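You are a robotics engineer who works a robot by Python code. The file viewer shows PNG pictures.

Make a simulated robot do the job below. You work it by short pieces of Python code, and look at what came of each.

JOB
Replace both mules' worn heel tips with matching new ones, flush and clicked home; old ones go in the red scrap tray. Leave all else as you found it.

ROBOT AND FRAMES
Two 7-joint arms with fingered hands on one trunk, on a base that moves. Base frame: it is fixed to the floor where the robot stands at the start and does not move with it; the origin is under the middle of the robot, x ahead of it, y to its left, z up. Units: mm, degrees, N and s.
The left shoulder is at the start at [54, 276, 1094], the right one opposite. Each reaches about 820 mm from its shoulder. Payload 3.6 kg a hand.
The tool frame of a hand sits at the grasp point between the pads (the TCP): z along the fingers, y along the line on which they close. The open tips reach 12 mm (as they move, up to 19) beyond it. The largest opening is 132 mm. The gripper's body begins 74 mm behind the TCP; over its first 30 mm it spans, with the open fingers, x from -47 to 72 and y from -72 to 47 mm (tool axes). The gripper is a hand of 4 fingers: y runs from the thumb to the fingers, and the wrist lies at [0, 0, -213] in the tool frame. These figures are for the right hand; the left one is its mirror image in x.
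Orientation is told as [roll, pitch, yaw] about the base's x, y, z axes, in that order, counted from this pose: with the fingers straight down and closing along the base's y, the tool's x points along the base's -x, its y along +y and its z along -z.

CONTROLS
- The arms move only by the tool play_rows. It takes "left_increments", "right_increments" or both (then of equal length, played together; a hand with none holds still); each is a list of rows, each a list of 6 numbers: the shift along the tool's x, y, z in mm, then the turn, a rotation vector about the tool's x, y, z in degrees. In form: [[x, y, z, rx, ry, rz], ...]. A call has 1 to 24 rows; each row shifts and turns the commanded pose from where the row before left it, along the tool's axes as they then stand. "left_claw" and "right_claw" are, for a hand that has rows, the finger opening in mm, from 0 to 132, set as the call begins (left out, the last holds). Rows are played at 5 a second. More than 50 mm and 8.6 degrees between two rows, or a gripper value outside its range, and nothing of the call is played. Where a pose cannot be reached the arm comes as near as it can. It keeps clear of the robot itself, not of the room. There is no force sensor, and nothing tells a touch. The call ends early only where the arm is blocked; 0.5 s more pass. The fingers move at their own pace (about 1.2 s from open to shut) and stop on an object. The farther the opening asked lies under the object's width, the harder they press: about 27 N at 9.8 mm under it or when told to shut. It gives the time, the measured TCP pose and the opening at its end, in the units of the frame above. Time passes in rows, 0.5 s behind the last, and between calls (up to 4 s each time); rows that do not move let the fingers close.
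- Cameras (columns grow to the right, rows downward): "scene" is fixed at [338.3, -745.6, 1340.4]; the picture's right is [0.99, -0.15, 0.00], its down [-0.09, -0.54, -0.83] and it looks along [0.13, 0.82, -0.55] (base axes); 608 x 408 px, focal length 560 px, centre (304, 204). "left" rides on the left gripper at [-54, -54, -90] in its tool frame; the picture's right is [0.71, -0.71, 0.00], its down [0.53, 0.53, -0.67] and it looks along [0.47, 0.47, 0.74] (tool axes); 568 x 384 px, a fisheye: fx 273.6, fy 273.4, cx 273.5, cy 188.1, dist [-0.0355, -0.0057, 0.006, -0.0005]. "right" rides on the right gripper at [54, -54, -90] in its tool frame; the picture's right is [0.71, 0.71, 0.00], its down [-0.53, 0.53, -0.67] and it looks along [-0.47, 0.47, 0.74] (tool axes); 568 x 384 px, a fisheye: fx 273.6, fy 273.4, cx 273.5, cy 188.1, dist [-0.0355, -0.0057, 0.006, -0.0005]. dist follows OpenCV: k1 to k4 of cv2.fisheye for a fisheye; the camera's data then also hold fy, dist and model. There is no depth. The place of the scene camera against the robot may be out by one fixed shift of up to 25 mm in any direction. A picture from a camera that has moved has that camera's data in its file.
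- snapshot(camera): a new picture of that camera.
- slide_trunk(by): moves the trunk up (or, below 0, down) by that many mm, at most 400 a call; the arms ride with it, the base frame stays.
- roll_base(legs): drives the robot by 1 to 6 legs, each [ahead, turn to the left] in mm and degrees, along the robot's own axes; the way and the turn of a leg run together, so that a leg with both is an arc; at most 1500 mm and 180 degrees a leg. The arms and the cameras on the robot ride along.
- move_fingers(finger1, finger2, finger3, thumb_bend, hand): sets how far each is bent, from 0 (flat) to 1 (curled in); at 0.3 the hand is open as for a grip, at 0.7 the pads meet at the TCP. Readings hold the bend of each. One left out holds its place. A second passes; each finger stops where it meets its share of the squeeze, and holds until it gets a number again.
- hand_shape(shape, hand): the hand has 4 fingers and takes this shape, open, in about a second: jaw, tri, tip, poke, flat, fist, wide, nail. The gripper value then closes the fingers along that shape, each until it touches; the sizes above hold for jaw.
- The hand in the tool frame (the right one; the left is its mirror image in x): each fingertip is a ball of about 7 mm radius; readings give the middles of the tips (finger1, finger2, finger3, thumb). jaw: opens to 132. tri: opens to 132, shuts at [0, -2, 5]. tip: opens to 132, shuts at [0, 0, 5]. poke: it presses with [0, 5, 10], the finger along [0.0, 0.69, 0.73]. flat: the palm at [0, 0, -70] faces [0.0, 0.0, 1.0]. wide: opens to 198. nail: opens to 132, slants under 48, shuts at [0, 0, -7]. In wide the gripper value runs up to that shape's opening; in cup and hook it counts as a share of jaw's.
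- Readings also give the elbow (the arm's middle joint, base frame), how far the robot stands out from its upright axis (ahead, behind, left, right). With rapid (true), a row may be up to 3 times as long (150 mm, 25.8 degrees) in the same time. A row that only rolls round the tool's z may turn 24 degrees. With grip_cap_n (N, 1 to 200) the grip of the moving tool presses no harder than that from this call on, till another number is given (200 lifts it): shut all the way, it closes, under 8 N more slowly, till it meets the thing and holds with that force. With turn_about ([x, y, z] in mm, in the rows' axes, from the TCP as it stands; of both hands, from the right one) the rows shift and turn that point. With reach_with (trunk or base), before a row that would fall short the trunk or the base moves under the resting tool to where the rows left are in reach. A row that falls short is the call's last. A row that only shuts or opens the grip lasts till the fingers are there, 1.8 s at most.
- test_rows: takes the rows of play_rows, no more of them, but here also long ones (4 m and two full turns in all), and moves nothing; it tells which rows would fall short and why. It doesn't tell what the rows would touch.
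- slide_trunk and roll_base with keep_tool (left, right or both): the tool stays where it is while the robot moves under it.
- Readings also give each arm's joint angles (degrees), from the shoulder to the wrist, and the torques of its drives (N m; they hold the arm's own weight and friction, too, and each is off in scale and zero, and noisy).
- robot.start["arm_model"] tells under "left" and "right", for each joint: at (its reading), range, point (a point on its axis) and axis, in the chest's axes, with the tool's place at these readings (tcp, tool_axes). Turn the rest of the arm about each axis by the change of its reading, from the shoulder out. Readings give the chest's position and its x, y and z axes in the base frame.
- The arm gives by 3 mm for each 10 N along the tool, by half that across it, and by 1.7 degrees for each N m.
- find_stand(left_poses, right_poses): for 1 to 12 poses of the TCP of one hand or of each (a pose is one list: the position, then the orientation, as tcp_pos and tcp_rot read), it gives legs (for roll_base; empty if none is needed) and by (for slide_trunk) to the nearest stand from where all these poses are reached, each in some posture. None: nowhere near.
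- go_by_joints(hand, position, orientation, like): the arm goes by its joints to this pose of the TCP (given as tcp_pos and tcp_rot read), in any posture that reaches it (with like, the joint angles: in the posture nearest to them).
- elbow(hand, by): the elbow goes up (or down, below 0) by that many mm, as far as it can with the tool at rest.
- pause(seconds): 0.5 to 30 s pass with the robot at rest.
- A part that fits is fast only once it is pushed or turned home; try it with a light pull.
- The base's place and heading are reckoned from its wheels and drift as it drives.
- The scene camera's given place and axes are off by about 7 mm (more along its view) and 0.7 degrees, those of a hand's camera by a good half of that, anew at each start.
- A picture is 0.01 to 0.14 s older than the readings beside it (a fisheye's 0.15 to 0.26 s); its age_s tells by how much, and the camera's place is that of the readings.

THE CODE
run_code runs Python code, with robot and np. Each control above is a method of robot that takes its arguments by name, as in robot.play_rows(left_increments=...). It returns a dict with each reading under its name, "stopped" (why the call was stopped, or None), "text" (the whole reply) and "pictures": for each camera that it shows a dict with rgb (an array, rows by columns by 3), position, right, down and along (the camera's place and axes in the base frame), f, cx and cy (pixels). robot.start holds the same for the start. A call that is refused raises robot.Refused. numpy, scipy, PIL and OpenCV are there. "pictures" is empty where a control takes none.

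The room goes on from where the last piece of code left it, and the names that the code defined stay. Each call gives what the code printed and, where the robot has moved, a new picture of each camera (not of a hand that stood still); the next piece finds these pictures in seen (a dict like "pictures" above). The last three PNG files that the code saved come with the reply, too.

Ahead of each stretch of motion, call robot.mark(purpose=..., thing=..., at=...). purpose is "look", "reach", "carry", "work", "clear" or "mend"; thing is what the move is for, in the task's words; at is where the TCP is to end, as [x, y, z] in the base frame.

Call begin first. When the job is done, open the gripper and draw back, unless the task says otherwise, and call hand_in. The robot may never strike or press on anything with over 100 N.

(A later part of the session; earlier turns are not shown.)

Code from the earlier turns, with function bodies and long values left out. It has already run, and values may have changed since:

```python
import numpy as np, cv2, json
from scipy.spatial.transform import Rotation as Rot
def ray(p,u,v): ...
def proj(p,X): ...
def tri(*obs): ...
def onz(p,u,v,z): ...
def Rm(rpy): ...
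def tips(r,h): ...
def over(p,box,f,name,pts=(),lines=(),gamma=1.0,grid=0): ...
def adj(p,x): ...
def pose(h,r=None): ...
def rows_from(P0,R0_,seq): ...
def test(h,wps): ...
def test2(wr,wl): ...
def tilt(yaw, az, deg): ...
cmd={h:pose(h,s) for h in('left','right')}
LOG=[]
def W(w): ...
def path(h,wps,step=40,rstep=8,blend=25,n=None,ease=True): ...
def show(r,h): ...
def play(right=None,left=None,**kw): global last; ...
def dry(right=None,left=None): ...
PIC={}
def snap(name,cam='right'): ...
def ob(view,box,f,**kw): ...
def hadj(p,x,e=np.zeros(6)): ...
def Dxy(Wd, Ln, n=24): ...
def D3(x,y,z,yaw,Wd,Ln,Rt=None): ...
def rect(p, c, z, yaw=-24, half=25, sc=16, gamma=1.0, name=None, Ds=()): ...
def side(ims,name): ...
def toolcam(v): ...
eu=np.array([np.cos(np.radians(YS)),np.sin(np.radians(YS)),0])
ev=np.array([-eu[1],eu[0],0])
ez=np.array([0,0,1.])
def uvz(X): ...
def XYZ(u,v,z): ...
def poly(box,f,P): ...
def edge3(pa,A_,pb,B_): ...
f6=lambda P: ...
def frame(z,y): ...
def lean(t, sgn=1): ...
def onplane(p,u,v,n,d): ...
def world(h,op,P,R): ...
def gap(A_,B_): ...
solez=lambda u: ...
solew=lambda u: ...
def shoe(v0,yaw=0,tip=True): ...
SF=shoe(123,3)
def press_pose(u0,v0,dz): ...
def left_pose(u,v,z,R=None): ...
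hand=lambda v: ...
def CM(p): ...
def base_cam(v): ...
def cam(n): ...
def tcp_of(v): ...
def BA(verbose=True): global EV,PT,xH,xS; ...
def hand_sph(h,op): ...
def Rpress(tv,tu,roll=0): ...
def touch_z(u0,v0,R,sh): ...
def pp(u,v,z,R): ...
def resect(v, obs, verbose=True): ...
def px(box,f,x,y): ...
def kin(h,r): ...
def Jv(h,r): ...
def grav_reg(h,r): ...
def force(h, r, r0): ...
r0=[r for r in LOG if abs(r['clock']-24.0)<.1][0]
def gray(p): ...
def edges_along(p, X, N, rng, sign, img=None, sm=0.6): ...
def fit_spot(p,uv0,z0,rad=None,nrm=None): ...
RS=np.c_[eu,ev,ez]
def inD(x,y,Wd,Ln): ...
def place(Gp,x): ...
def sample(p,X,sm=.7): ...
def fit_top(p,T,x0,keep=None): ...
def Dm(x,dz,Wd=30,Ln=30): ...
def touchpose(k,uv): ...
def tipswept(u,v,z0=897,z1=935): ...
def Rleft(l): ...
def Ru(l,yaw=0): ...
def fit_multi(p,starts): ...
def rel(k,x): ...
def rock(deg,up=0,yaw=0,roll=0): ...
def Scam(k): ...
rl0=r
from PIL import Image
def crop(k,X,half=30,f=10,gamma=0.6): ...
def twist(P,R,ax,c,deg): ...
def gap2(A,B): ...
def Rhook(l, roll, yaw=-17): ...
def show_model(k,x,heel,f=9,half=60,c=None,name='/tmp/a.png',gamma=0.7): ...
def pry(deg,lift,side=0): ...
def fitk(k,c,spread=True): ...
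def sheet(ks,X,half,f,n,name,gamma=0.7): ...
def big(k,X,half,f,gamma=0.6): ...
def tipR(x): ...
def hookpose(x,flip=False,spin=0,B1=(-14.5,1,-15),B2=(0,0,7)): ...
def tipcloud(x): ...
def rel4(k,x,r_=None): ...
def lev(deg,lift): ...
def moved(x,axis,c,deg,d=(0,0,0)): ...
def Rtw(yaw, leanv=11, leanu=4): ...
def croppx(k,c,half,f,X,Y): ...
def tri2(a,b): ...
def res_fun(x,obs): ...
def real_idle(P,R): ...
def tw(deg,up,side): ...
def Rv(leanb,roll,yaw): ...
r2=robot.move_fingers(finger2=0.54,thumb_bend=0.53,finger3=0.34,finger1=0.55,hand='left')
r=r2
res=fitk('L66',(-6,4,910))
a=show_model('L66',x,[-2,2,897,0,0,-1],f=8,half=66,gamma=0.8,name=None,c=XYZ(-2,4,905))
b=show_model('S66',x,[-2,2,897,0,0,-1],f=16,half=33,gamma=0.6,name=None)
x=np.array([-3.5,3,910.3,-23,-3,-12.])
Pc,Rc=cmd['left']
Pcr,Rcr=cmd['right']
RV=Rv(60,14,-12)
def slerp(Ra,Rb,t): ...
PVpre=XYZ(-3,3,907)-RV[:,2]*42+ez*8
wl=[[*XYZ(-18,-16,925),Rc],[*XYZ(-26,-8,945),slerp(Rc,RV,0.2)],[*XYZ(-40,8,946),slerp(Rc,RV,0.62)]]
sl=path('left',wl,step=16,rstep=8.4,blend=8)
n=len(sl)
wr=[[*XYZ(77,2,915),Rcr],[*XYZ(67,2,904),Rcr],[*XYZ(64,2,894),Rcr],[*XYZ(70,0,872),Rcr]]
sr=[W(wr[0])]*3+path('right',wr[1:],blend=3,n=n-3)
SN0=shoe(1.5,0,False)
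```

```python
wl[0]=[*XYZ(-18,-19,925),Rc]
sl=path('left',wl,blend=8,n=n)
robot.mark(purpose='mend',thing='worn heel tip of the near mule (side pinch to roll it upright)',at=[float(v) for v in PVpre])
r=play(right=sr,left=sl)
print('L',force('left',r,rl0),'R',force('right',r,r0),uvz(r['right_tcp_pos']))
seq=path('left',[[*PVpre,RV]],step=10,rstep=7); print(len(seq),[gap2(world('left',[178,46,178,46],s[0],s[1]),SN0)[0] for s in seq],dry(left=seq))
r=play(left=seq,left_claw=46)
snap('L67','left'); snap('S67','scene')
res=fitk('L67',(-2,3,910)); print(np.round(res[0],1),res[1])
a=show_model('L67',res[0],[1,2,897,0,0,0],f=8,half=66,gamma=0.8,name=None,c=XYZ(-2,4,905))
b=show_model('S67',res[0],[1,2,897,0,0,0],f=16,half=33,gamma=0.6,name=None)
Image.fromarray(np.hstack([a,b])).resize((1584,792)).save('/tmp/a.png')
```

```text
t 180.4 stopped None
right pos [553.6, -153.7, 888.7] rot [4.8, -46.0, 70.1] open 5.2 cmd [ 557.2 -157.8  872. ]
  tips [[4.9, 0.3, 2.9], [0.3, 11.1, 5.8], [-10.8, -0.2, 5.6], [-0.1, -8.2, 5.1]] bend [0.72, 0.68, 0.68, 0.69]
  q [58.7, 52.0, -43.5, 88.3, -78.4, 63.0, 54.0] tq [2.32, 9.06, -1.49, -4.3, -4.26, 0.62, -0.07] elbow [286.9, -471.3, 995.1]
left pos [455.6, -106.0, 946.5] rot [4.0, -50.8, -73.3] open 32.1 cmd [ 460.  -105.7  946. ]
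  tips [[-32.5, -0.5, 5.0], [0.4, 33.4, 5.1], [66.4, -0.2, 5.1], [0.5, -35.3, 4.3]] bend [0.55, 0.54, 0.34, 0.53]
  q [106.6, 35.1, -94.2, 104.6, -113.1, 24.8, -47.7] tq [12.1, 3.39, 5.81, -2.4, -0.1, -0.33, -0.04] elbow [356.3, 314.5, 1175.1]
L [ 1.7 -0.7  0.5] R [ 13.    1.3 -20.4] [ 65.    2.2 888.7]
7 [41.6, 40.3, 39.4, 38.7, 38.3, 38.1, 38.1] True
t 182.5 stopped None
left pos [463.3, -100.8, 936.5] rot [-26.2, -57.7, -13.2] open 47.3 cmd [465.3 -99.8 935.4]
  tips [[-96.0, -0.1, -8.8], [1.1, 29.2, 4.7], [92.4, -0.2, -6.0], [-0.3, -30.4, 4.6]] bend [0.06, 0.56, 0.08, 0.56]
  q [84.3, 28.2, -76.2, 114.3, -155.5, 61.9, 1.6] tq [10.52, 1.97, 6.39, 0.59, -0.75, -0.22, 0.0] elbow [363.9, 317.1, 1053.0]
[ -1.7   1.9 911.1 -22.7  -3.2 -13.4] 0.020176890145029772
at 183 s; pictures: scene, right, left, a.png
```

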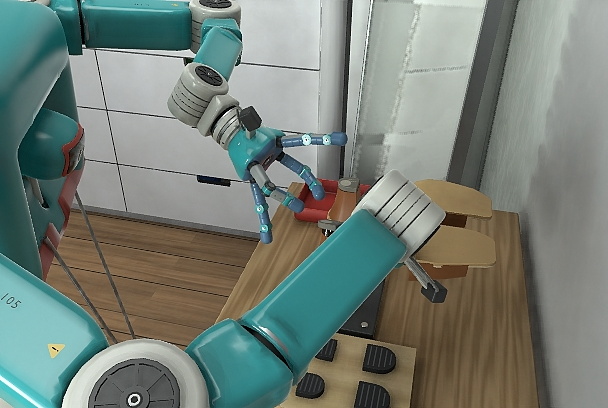

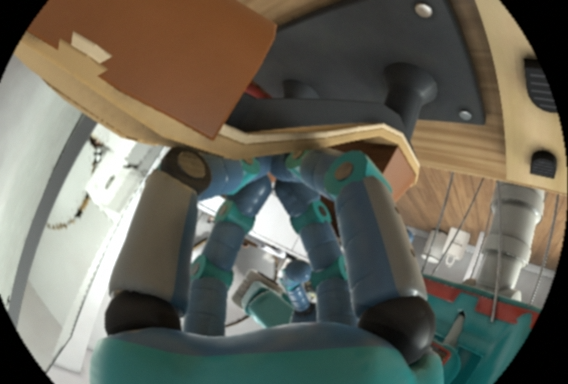

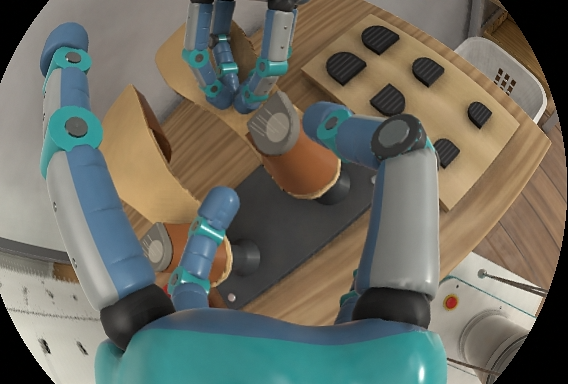

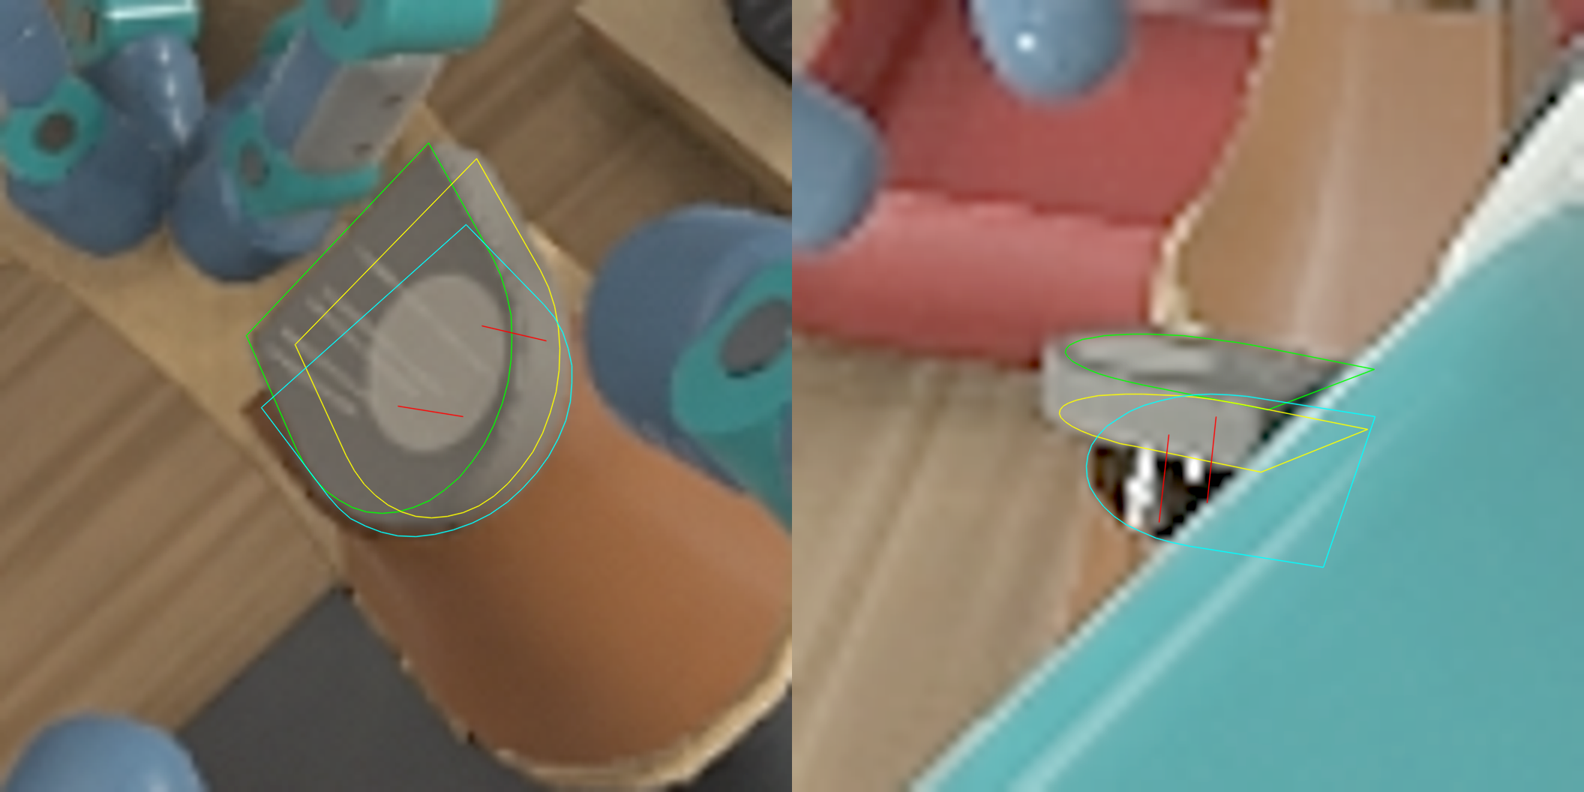

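```python
x=res[0].copy(); x[0]-=0.7; x[1]+=0.7
Rq=tipR(x); C=XYZ(x[0],x[1],x[2]+1.2)
b1=C+Rq@np.array([3,-21,-6.]); b2=C+Rq@np.array([-6.5,20,-3.])
yv=(b2-b1)/np.linalg.norm(b2-b1); z0=Rq@np.array([np.sin(np.radians(58)),0,-np.cos(np.radians(58))]); zv=z0-yv*(z0@yv); zv/=np.linalg.norm(zv)
RG=np.c_[np.cross(yv,zv),yv,zv]; PG=(b1+b2)/2-zv*4
Pt,_=tcp_of('L67'); bias=Pt-cmd['left'][0]; print('bias',RS.T@bias,uvz(PG),np.round(RS.T@RG,2))
seq=path('left',[[*(PG-bias-zv*18+ez*3),RG],[*(PG-bias),RG]],step=10,rstep=6,blend=4)
HR=world('right',6,*pose('right',r)); SN0=shoe(3,0,False); SN0[:,:3]+=eu*2
for s in seq:
    H=world('left',[178,46,178,46],s[0]+bias,s[1]); print(uvz(s[0]),gap2(H,HR)[0],gap2(H,tipcloud(x))[0],gap2(H,SN0)[0])
print(dry(left=seq))
robot.mark(purpose='mend',thing='worn heel tip of the near mule (side pinch to roll it upright)',at=[float(v) for v in PG])
r=play(left=seq)
print('L',force('left',r,rl0),'R',force('right',r,r0))
snap('L68','left'); snap('S68','scene')
res=fitk('L68',(-2,3,911)); print(np.round(res[0],1),res[1]); print(rel4('L68',res[0]))
a=show_model('L68',res[0],[2,3,897,0,0,0],f=8,half=66,gamma=0.8,name=None,c=XYZ(-2,4,905))
b=show_model('S68',res[0],[2,3,897,0,0,0],f=16,half=33,gamma=0.6,name=None)
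Image.fromarray(np.hstack([a,b])).resize((1584,792)).save('/tmp/a.png')
```

```text
bias [-1.03519622 -1.67834234  0.66601496] [ -7.6   1.5 910.1] [[-0.52  0.01  0.85]
 [-0.27  0.95 -0.18]
 [-0.81 -0.32 -0.49]]
[-34.6  13.8 932.8] 50.8 26.4 34.2
[-28.8  10.4 927.5] 41.5 19.7 26.6
[-23.    7.1 922.3] 32.3 13.5 19.2
[-16.6   5.2 917.1] 24.5 9.1 12.4
[ -9.9   3.8 912. ] 17.5 7.3 6.9
[ -6.6   3.1 909.4] 14.2 7.5 5.1
True
t 184.4 stopped None
left pos [488.1, -124.9, 910.3] rot [-33.4, -54.4, 3.4] open 47.3 cmd [ 488.6 -123.8  909.4]
  tips [[-96.0, -0.1, -8.8], [1.1, 29.2, 4.7], [92.4, -0.2, -6.0], [-0.3, -30.4, 4.6]] bend [0.06, 0.56, 0.08, 0.56]
  q [81.6, 18.9, -75.5, 104.0, -160.0, 67.7, 8.9] tq [10.6, 2.26, 5.96, 1.27, -0.87, -0.26, 0.02] elbow [360.9, 272.6, 1020.3]
L [-1.4  0.3  2. ] R [ 16.7   0.7 -21.6]
[ -3.    1.5 910.4 -22.9  -4.  -14.2] 0.021789190253739984
[[ 40.6   3.7  84.3]
 [ -7.3  29.2  -2.5]
 [-57.7  -7.6 -76.1]
 [  7.6 -28.4  -5.9]]
at 184 s; pictures: scene, left, a.png
```

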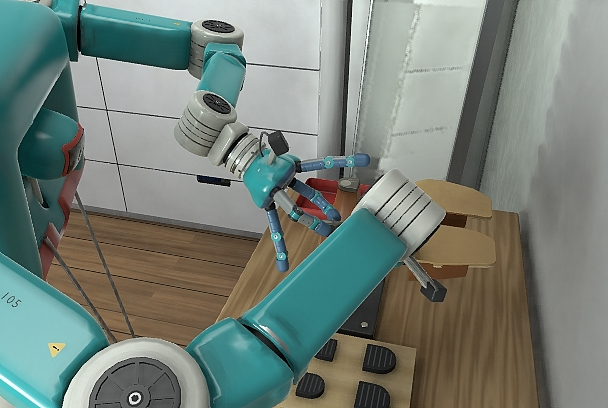

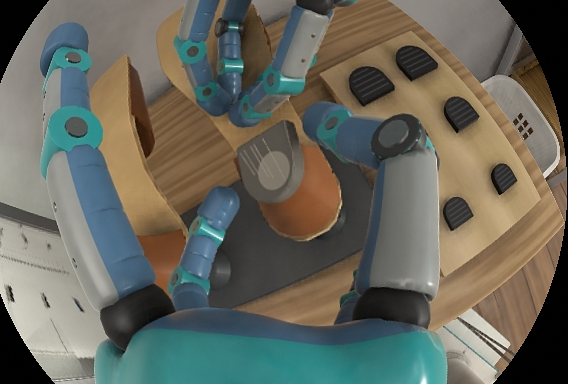

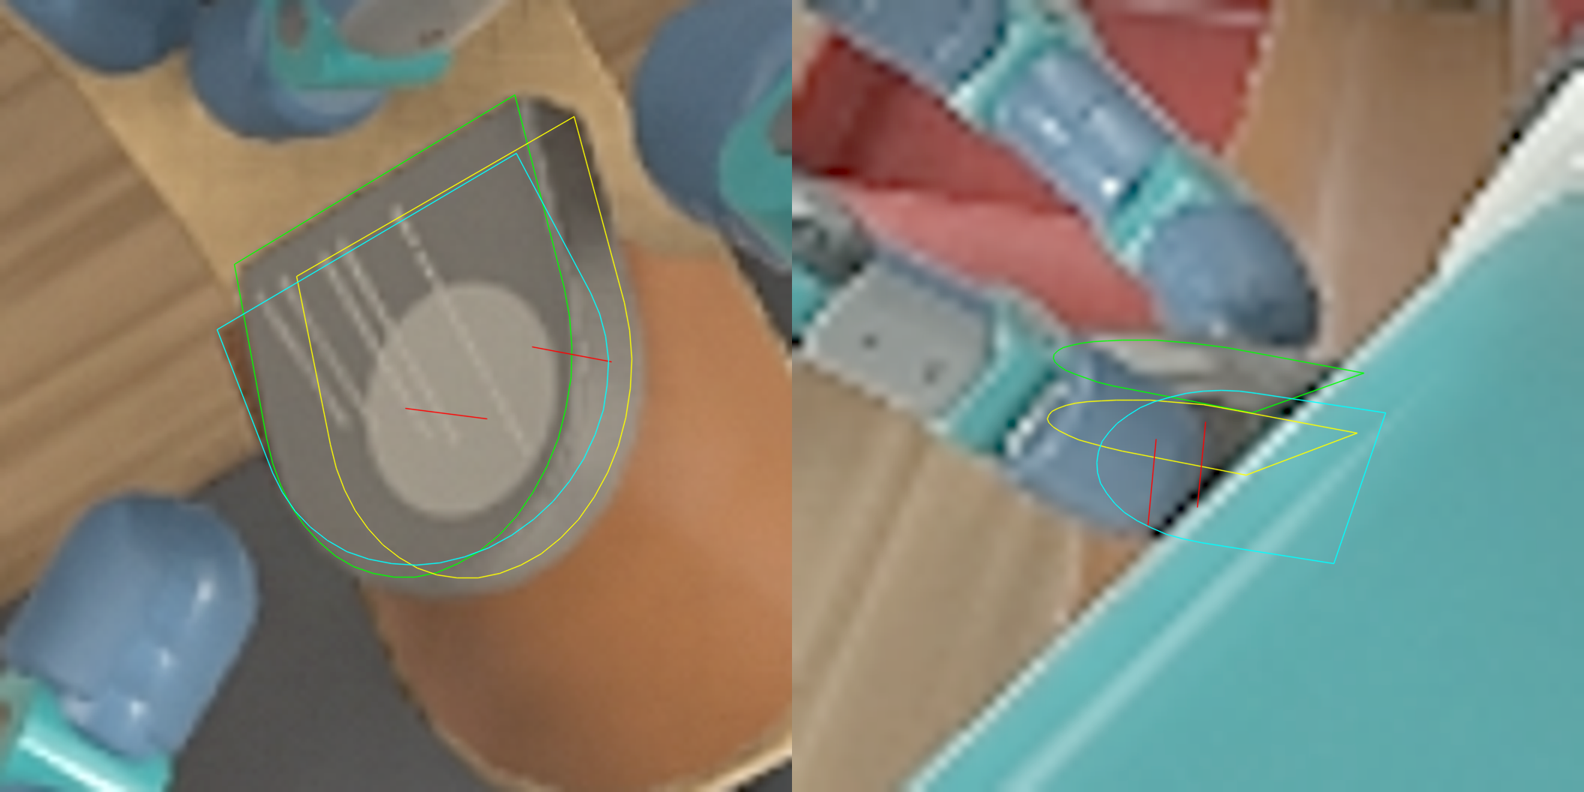

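```python
Pc,Rc=cmd['left']
robot.mark(purpose='mend',thing='worn heel tip of the near mule (roll it upright)',at=[float(v) for v in PG])
r=play(left=[(Pc-ez*0.8-eu*0.5,Rc)]*3,left_claw=0)
print('L',force('left',r,rl0),'R',force('right',r,r0))
snap('L69','left')
res=fitk('L69',(-2,3,911)); print(np.round(res[0],1),res[1]); print(rel4('L69',res[0]))
Pc0,Rc0=cmd['left']; Pm=np.array(r['left_tcp_pos'])
ft=np.array(r['left_fingertips'])
pivR=XYZ(-3,0,905)
def rb(deg,up):
    P2,R2=twist(Pc0,Rc0,eu,pivR+(Pc0-Pm),deg)
    return (P2+ez*up,R2)
seq=[rb(4,0.3),rb(9,0.8),rb(14,1.3),rb(18,1.8)]
if ft[1,1]-ft[3,1]>33 and dry(left=seq):
    r=play(left=seq)
    print('L',force('left',r,rl0),'R',force('right',r,r0))
snap('L70','left'); snap('S70','scene')
res=fitk('L70',(-2,1,911)); print(np.round(res[0],1),res[1]); print(rel4('L70',res[0]))
a=show_model('L70',res[0],[2,3,897,0,0,0],f=8,half=66,gamma=0.8,name=None,c=XYZ(-2,4,905))
b=show_model('S70',res[0],[2,3,897,0,0,0],f=16,half=33,gamma=0.6,name=None)
Image.fromarray(np.hstack([a,b])).resize((1584,792)).save('/tmp/a.png')
```

```text
t 187.8 stopped None
left pos [486.1, -125.8, 911.0] rot [-33.0, -54.6, 3.0] open 29.7 cmd [ 488.1 -123.6  908.6]
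  tips [[-79.5, 0.2, 2.8], [-0.1, 20.3, 5.7], [79.6, 0.0, 1.1], [0.7, -21.3, 5.3]] bend [0.23, 0.61, 0.23, 0.6]
  q [81.5, 19.0, -75.7, 104.3, -160.2, 68.0, 9.0] tq [10.4, 3.06, 4.99, -0.46, -0.38, 0.12, 0.1] elbow [360.9, 272.6, 1020.3]
L [ 1.7  1.1 -1.3] R [ 15.8  -0.6 -20.8]
[ -3.1   0.6 911.1 -22.9  -5.5 -14.7] 0.01977316214239816
[[ 40.9   6.   63. ]
 [ -5.7  20.9  -2.9]
 [-48.4  -5.2 -68.3]
 [  3.8 -19.5  -6.9]]
t 189.1 stopped None
left pos [482.9, -126.6, 913.6] rot [-2.4, -58.9, -22.2] open 29.6 cmd [ 487.4 -125.3  910.2]
  tips [[-76.1, 0.2, 4.4], [-0.3, 17.8, 3.5], [75.2, 0.2, 4.0], [-0.3, -17.9, 2.5]] bend [0.27, 0.64, 0.28, 0.61]
  q [89.9, 14.3, -80.9, 100.8, -155.5, 77.2, 1.8] tq [9.0, 4.1, 2.33, -2.01, 0.43, 0.66, -0.4] elbow [366.4, 231.8, 1061.5]
L [ 2.6  3.1 -6.1] R [ 15.1  -1.  -20.1]
[ -4.5   0.3 912.2 -21.   -6.1 -15.3] 0.06167998355012967
[[ 46.1 -11.2  55.9]
 [ -5.7  14.5   3.8]
 [-47.9   8.8 -60.9]
 [  2.  -18.3  -8. ]]
at 189 s; pictures: scene, left, a.png
```

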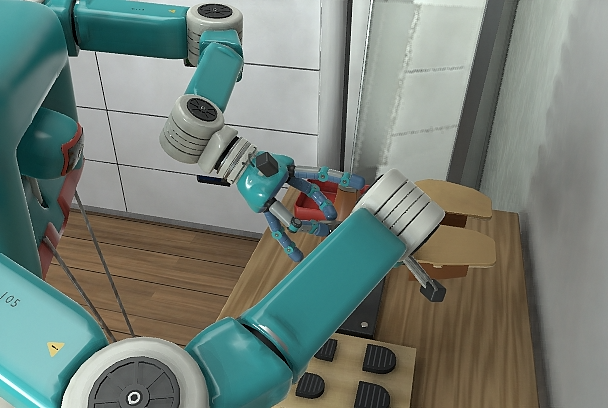

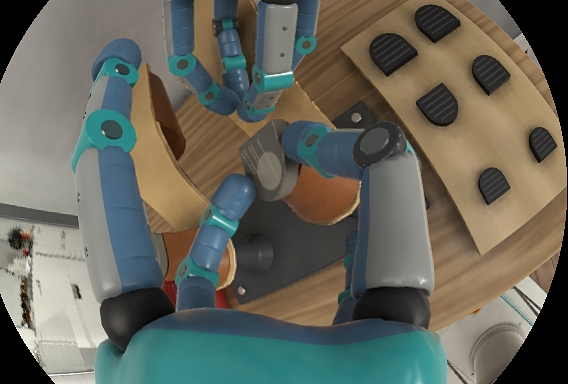

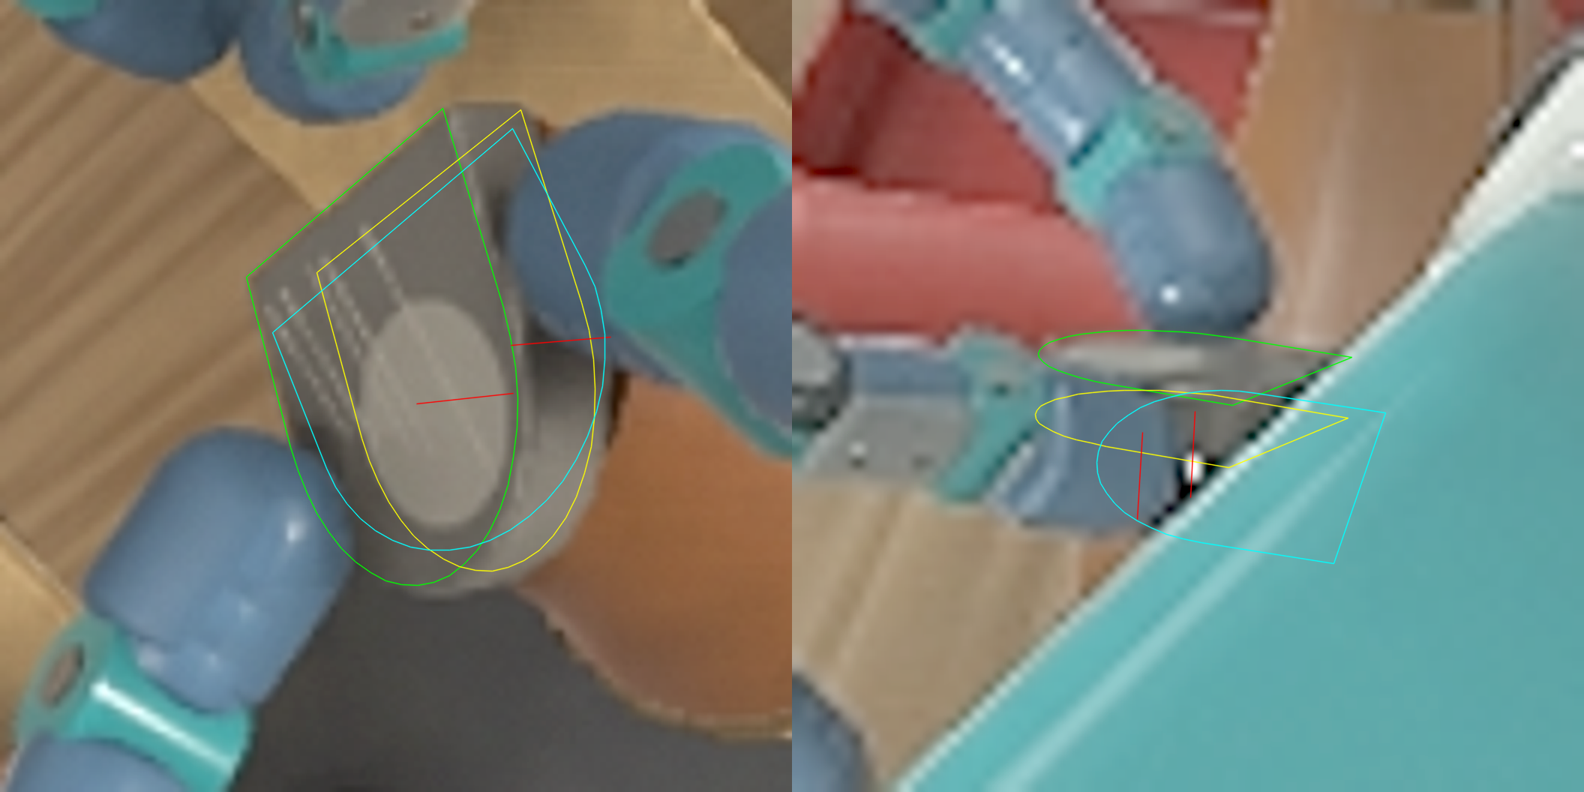

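```python
x=np.array([-3,2,910.6,-22.7,-4,-14.3])
def upinch(x,depth=11.8,yoff=2.0,dyaw=0,droll=0):
    Rq=tipR(x); C=XYZ(x[0],x[1],x[2]+1.2)
    Q=Rot.from_rotvec(Rq[:,2]*np.radians(dyaw)).as_matrix()@Rot.from_rotvec(Rq[:,0]*np.radians(droll)).as_matrix()
    yv=Q@Rq[:,0]; zv=-(Q@Rq[:,2]); R=np.c_[np.cross(yv,zv),yv,zv]
    return C+Rq@np.array([0,yoff,-depth])-zv*4.5,R
PG,RG=upinch(x,droll=4)
Pc,Rc=cmd['left']
wl=[[*(Pc-Rc[:,2]*16+ez*10),Rc],[*XYZ(-28,8,943),slerp(Rc,RG,0.45)],[*(PG-RG[:,2]*24),RG]]
sl=path('left',wl,step=14,rstep=8.4,blend=8); print(len(sl))
HR=world('right',6,*pose('right',r))
for a_ in sl:
    H=world('left',[178,46,178,46],a_[0],a_[1]); print(uvz(a_[0]),gap2(H,HR)[0],gap2(H,tipcloud(x))[0],gap2(H,SN0)[0],gap2(real_idle(*a_),SF)[0])
print(dry(left=sl))
```

```text
16
[-11.1   1.3 915.6] 17.0 8.1 14.6 104.6
[-18.5   1.6 925.6] 24.0 13.1 24.4 108.1
[-21.7   2.4 930.4] 30.6 16.3 29.6 103.0
[-22.9   3.5 932.9] 35.9 18.3 32.4 95.0
[-24.1   4.5 935.3] 35.9 20.6 35.0 87.4
[-25.3   5.6 937.7] 32.6 23.1 37.5 80.4
[-26.5   6.7 940.1] 31.0 26.0 40.0 74.0
[-27.4   7.7 942.1] 31.4 28.6 41.8 66.8
[-25.3   8.1 941.2] 30.5 27.7 40.6 55.1
[-21.9   8.1 939.1] 30.5 25.2 38.0 42.3
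[-18.5   8.2 936.9] 31.2 22.6 35.5 29.5
[-15.1   8.3 934.7] 30.1 19.9 32.9 17.1
[-11.8   8.3 932.5] 24.4 17.3 30.0 6.7
[ -8.4   8.4 930.4] 18.8 14.9 27.3 1.5
[ -5.    8.5 928.2] 13.2 12.7 24.7 2.2
[ -3.3   8.5 927.1] 9.6 11.9 23.4 4.3
True
at 189 s; pictures: scene
```

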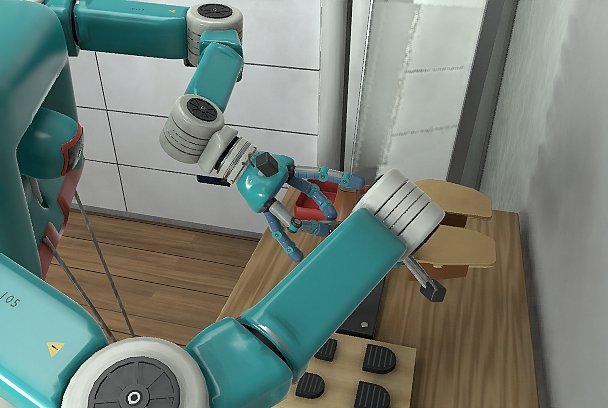

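```python
import cv2
from PIL import Image
def sheet2(keys,X,half=45,f=3,cols=6,name='/tmp/a.png',gamma=0.6):
    ims=[]
    for k in keys:
        try:
            im=crop(k,X,half,f,gamma).copy()
        except Exception as e:
            im=np.zeros((2*half*f,2*half*f,3),np.uint8)
        cv2.putText(im,k,(4,16),cv2.FONT_HERSHEY_SIMPLEX,0.55,(255,255,0),1,cv2.LINE_AA)
        ims.append(im)
    while len(ims)%cols: ims.append(np.zeros_like(ims[0]))
    Image.fromarray(np.vstack([np.hstack(ims[i:i+cols]) for i in range(0,len(ims),cols)])).save(name)
sheet2(['L%d'%i for i in range(11,41)],XYZ(0,2,902),name='/tmp/a.png')
sheet2(['L%d'%i for i in range(41,71)],XYZ(0,2,902),name='/tmp/b.png')
```

```text
at 189 s; pictures: a.png, b.png
```

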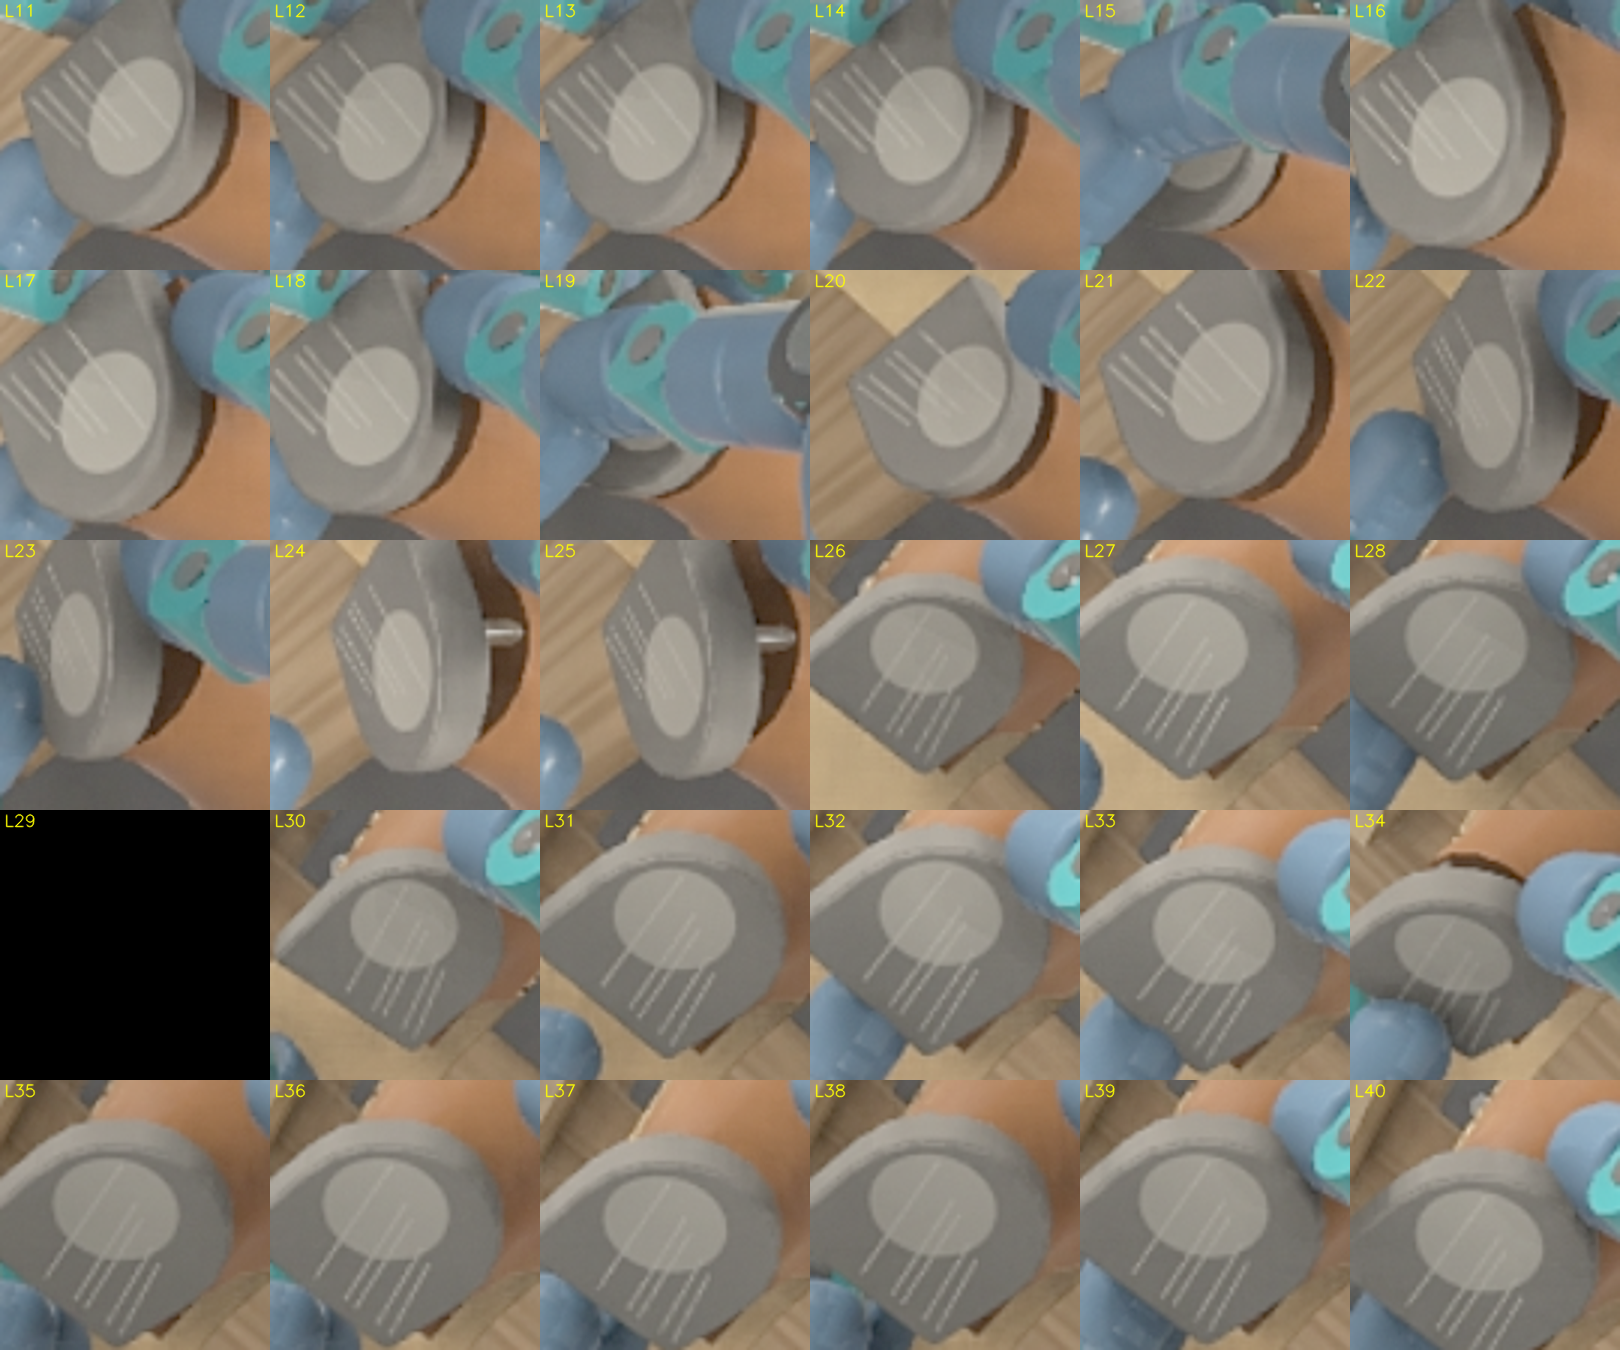

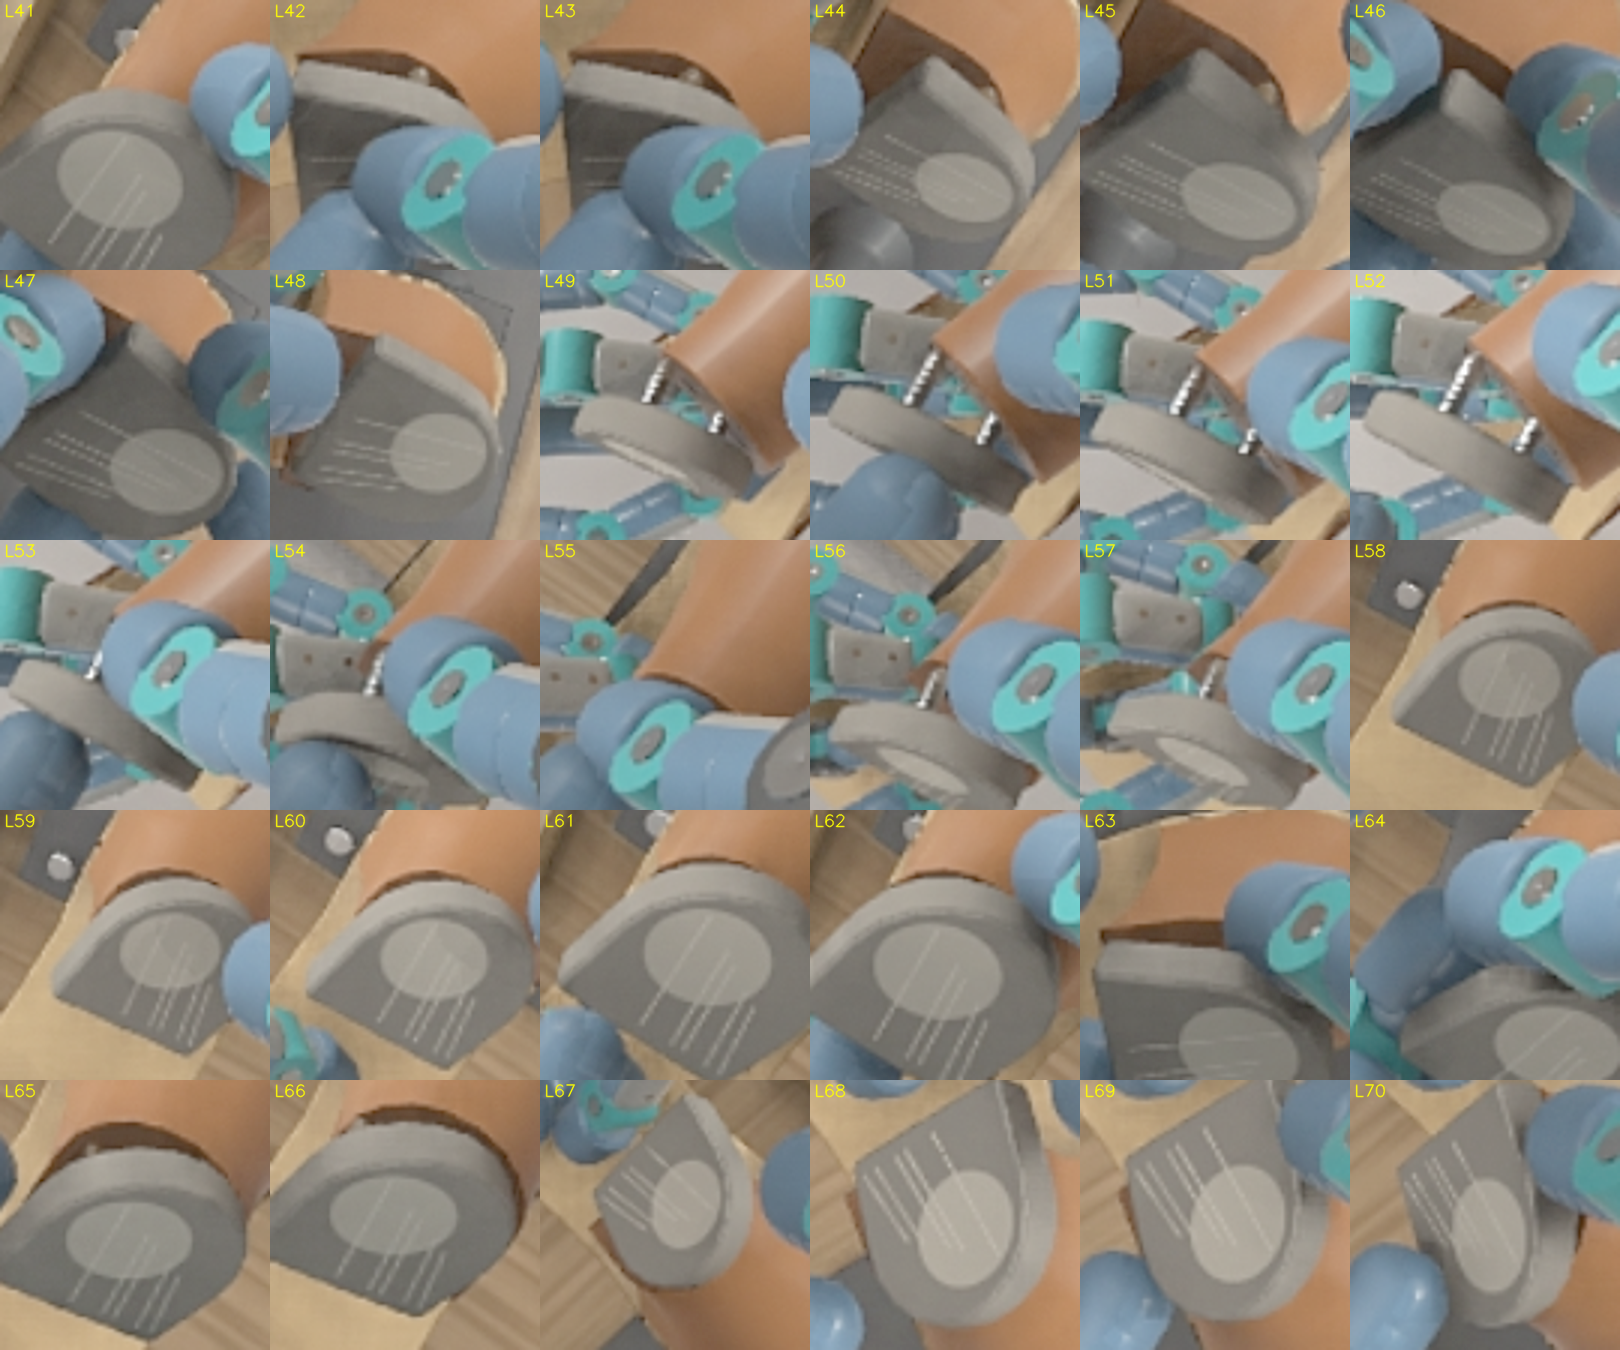

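```python
sheet2(['L24','L25','L49','L50','L52','L42'],XYZ(0,2,902),half=45,f=6,cols=3,name='/tmp/a.png',gamma=0.5)
for k in ['L24','L49','L50','L52','L42','L65','L70']:
    p=cam(k); print(k,np.round(uvz(p['position']),1), np.round([p['along']@eu,p['along']@ev,p['along'][2]],2))
```

```text
L24 [-63.8 -53.2 992.1] [ 0.47  0.47 -0.75]
L49 [-152.3   26.7  915.2] [0.99 0.02 0.12]
L50 [-137.6   14.7  904.4] [1.   0.01 0.06]
L52 [-130.8   13.4  905.1] [1.   0.02 0.07]
L42 [ -57.4  -41.3 1014.8] [ 0.44  0.47 -0.77]
L65 [-82.  -10.4 991.6] [ 0.63 -0.01 -0.78]
L70 [ -61.4  -52.9 1004.3] [ 0.39  0.45 -0.8 ]
at 189 s; pictures: a.png
```

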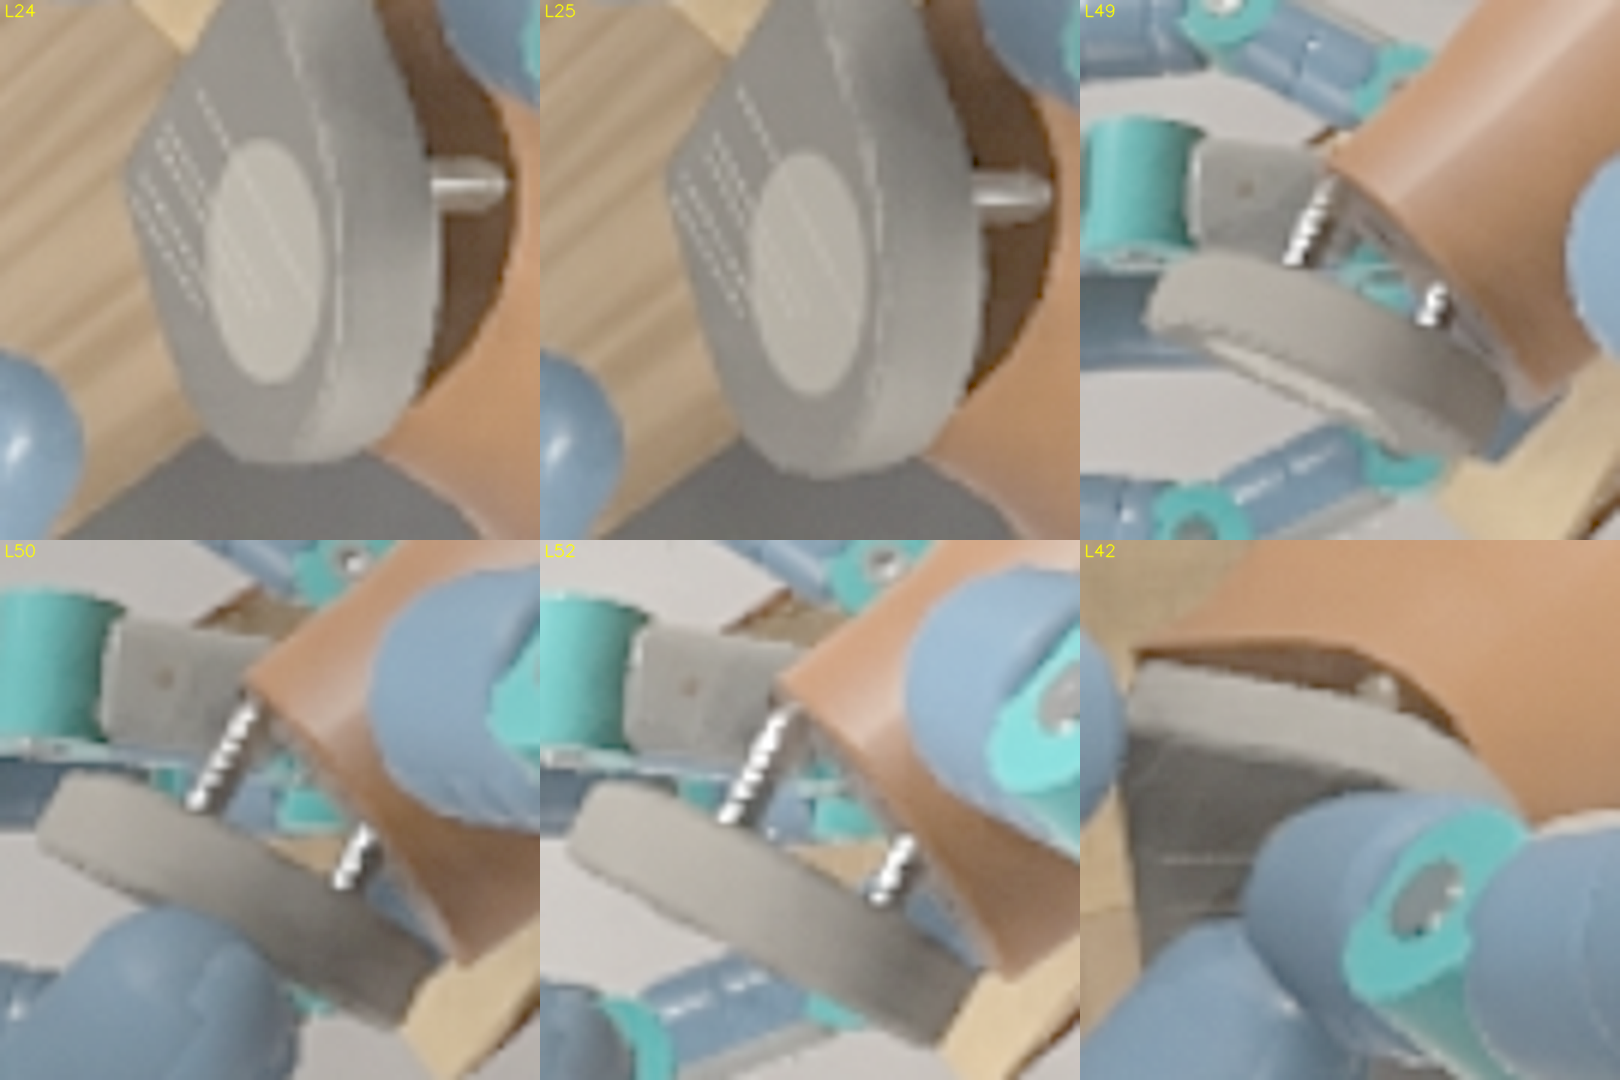

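```python
sheet2(['Lj%d'%i for i in range(8)],XYZ(0,2,902),half=48,f=4,cols=4,name='/tmp/a.png',gamma=0.55)
print(np.round(uvz(cam('Lj0')['position']),1))
for k in ['Lj%d'%i for i in range(8)]+['L24','L25','L27','L31','L35','L36','L37','L38','L58','L59','L60','L61','L62','L65','L66','L67','L68','L69']:
    try:
        x,sd=fitk(k,(-2,2,910))[:2]
        Rq=tipR(x); n=RS.T@Rq[:,2]; ex=RS.T@Rq[:,0]
        F=uvz(place(np.array([[0,6.5,-16.8]]),x)[0]); N=uvz(place(np.array([[0,-6.5,-16.8]]),x)[0])
        print(k,np.round(x,1),round(float(sd),3),'F',np.round(F,1),'N',np.round(N,1))
    except Exception as e: print(k,e)
```

```text
[ -79.3    7.1 1031.9]
Lj0 [ 11.6   8.4 885.7 -13.2  14.5 -40.8] 0.091 F [ 10.4  11.1 868. ] N [  2.4   1.5 871.8]
Lj1 [ 15.2   8.7 879.5 -13.5  12.9 -35.2] 0.093 F [ 14.   11.3 861.7] N [  7.    1.  865.4]
Lj2 [ 11.3   8.4 886.8 -18.8  13.  -35.8] 0.096 F [  9.6   9.4 868.9] N [  2.7  -0.5 873.7]
Lj3 [  8.6   8.  891.6 -20.9  16.2 -36.5] 0.094 F [  5.9   8.8 873.8] N [ -1.   -0.9 879.2]
Lj4 [  8.7   8.1 892.2 -25.   19.  -36. ] 0.097 F [  4.7   7.9 874.6] N [ -1.6  -1.5 880.9]
Lj5 [  8.3   8.  892.5 -24.   18.9 -36. ] 0.096 F [  4.5   8.1 874.8] N [ -1.9  -1.4 881. ]
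Lj6 [  2.6   6.8 901.5 -23.8   9.2 -48.6] 0.094 F [  2.1   5.8 883.5] N [ -7.   -1.9 888.9]
Lj7 [ 24.7   6.9 867.9 -14.   30.  -32.4] 0.091 F [ 18.6  11.  851.4] N [ 12.8   0.3 856. ]
L24 [ -0.6   0.  909.5 -26.8  -3.8  -8.5] 0.027 F [  1.   -1.9 891.6] N [ -1.1 -13.4 897.4]
L25 [ -1.5  -0.  909.7 -26.8  -4.  -10.2] 0.027 F [  0.2  -2.  891.9] N [ -2.3 -13.4 897.6]
L27 [ -1.3  -0.7 910.  -24.3  -4.5 -11.6] 0.024 F [  0.7  -1.9 892.2] N [ -2.1 -13.5 897.3]
L31 [ -4.3   3.2 910.7 -24.9  -6.8 -14.9] 0.025 F [ -1.6   1.6 892.9] N [ -5.1  -9.7 898.1]
L35 [ -2.9   3.1 913.8 -24.7  -8.8 -16.7] 0.026 F [  0.5   1.5 896.2] N [ -3.5  -9.8 901.3]
L36 [ -2.9   3.1 913.8 -24.8  -8.7 -16.7] 0.026 F [  0.5   1.5 896.2] N [ -3.5  -9.8 901.3]
L37 [  0.1   5.3 910.9 -25.   -6.7 -15.7] 0.022 F [  2.9   3.7 893.2] N [ -0.8  -7.6 898.4]
L38 [ -2.2   3.6 911.3 -24.6  -8.2 -17. ] 0.026 F [  1.1   2.  893.6] N [ -2.9  -9.3 898.7]
L58 [ -0.3   7.  909.4 -27.5   6.1 -39.7] 0.089 F [ -0.6   4.8 891.5] N [ -8.3  -3.8 897.5]
L59 [  9.2   8.6 894.2 -25.3  16.9 -36.3] 0.094 F [  5.8   8.2 876.5] N [ -0.7  -1.1 882.8]
L60 [ -3.4   8.4 913.6 -30.8   2.7 -31.5] 0.091 F [ -3.3   5.1 895.9] N [ -9.7  -4.2 902.3]
L61 [ -3.8   7.5 912.6 -26.   -8.1 -46.7] 0.093 F [  0.1   4.  895.4] N [ -9.4  -3.8 899.7]
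L62 [  1.6   6.7 911.5 -23.2  -3.7 -15.7] 0.023 F [  3.5   5.8 893.6] N [ -0.1  -5.7 898.5]
L65 [ -0.5   5.2 911.4 -24.3  -4.  -10.8] 0.025 F [  1.3   4.  893.5] N [ -1.3  -7.6 898.7]
L66 [ -2.9   2.3 910.3 -24.4  -2.7 -10.6] 0.024 F [ -1.6   1.2 892.4] N [ -4.  -10.4 897.7]
L67 [ -1.7   1.9 911.1 -22.7  -3.2 -13.4] 0.02 F [ -0.    1.2 893.1] N [ -3.1 -10.5 898. ]
L68 [ -3.    1.5 910.4 -22.9  -4.  -14.2] 0.022 F [ -1.1   0.7 892.5] N [ -4.3 -10.9 897.4]
L69 [ -3.1   0.6 911.1 -22.9  -5.5 -14.7] 0.02 F [ -0.6  -0.3 893.3] N [ -4.1 -11.8 898.1]
at 189 s; pictures: a.png
```

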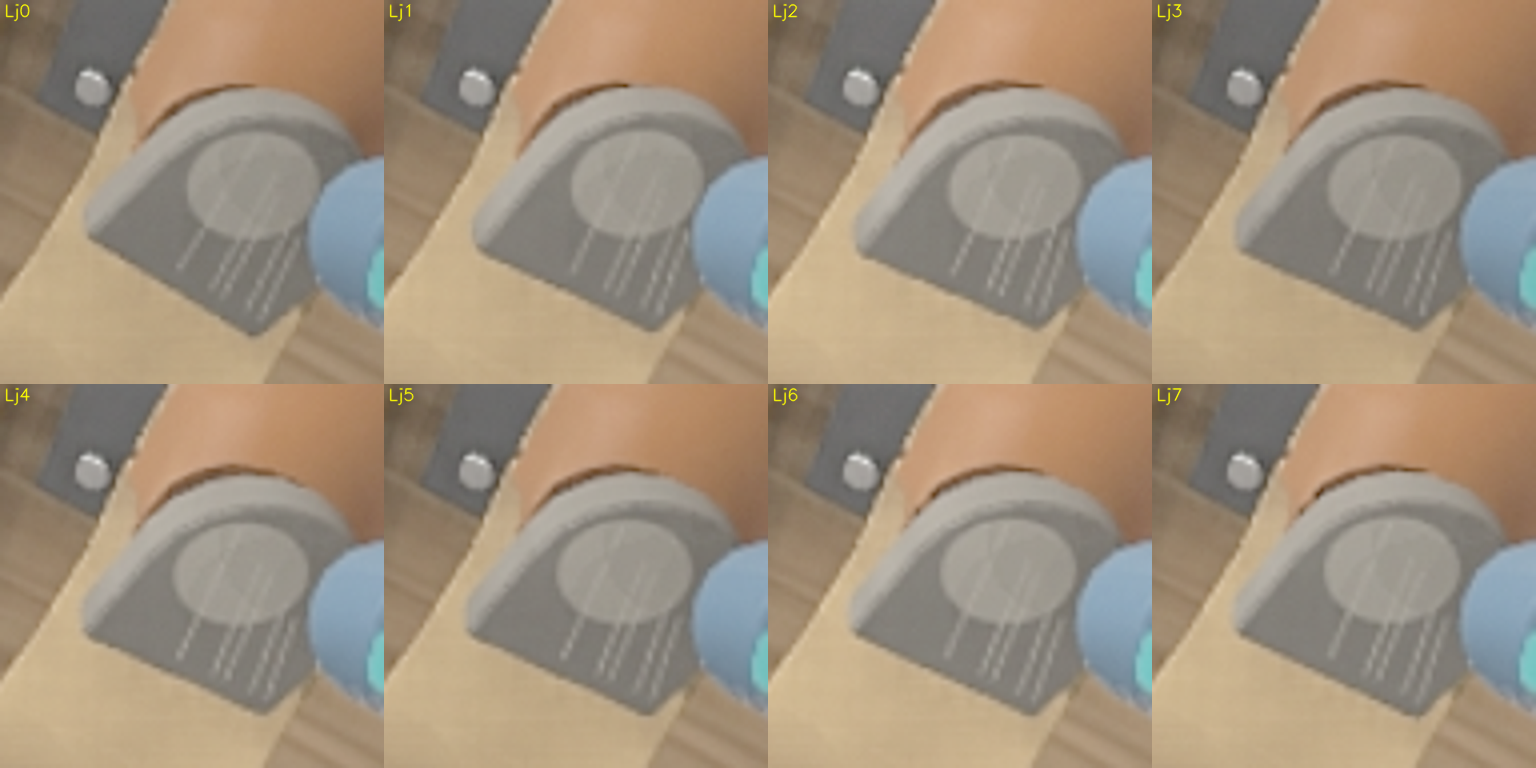

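```python
snap('S71','scene'); snap('v71','right'); snap('L71','left')
Image.fromarray(PIC['S71']['rgb']).resize((1520,1020),Image.BICUBIC).save('/tmp/a.png')
Image.fromarray(np.hstack([PIC['L71']['rgb'],PIC['v71']['rgb']])).resize((1704,576),Image.BICUBIC).save('/tmp/b.png')
```

```text
at 189 s; pictures: a.png, b.png
```

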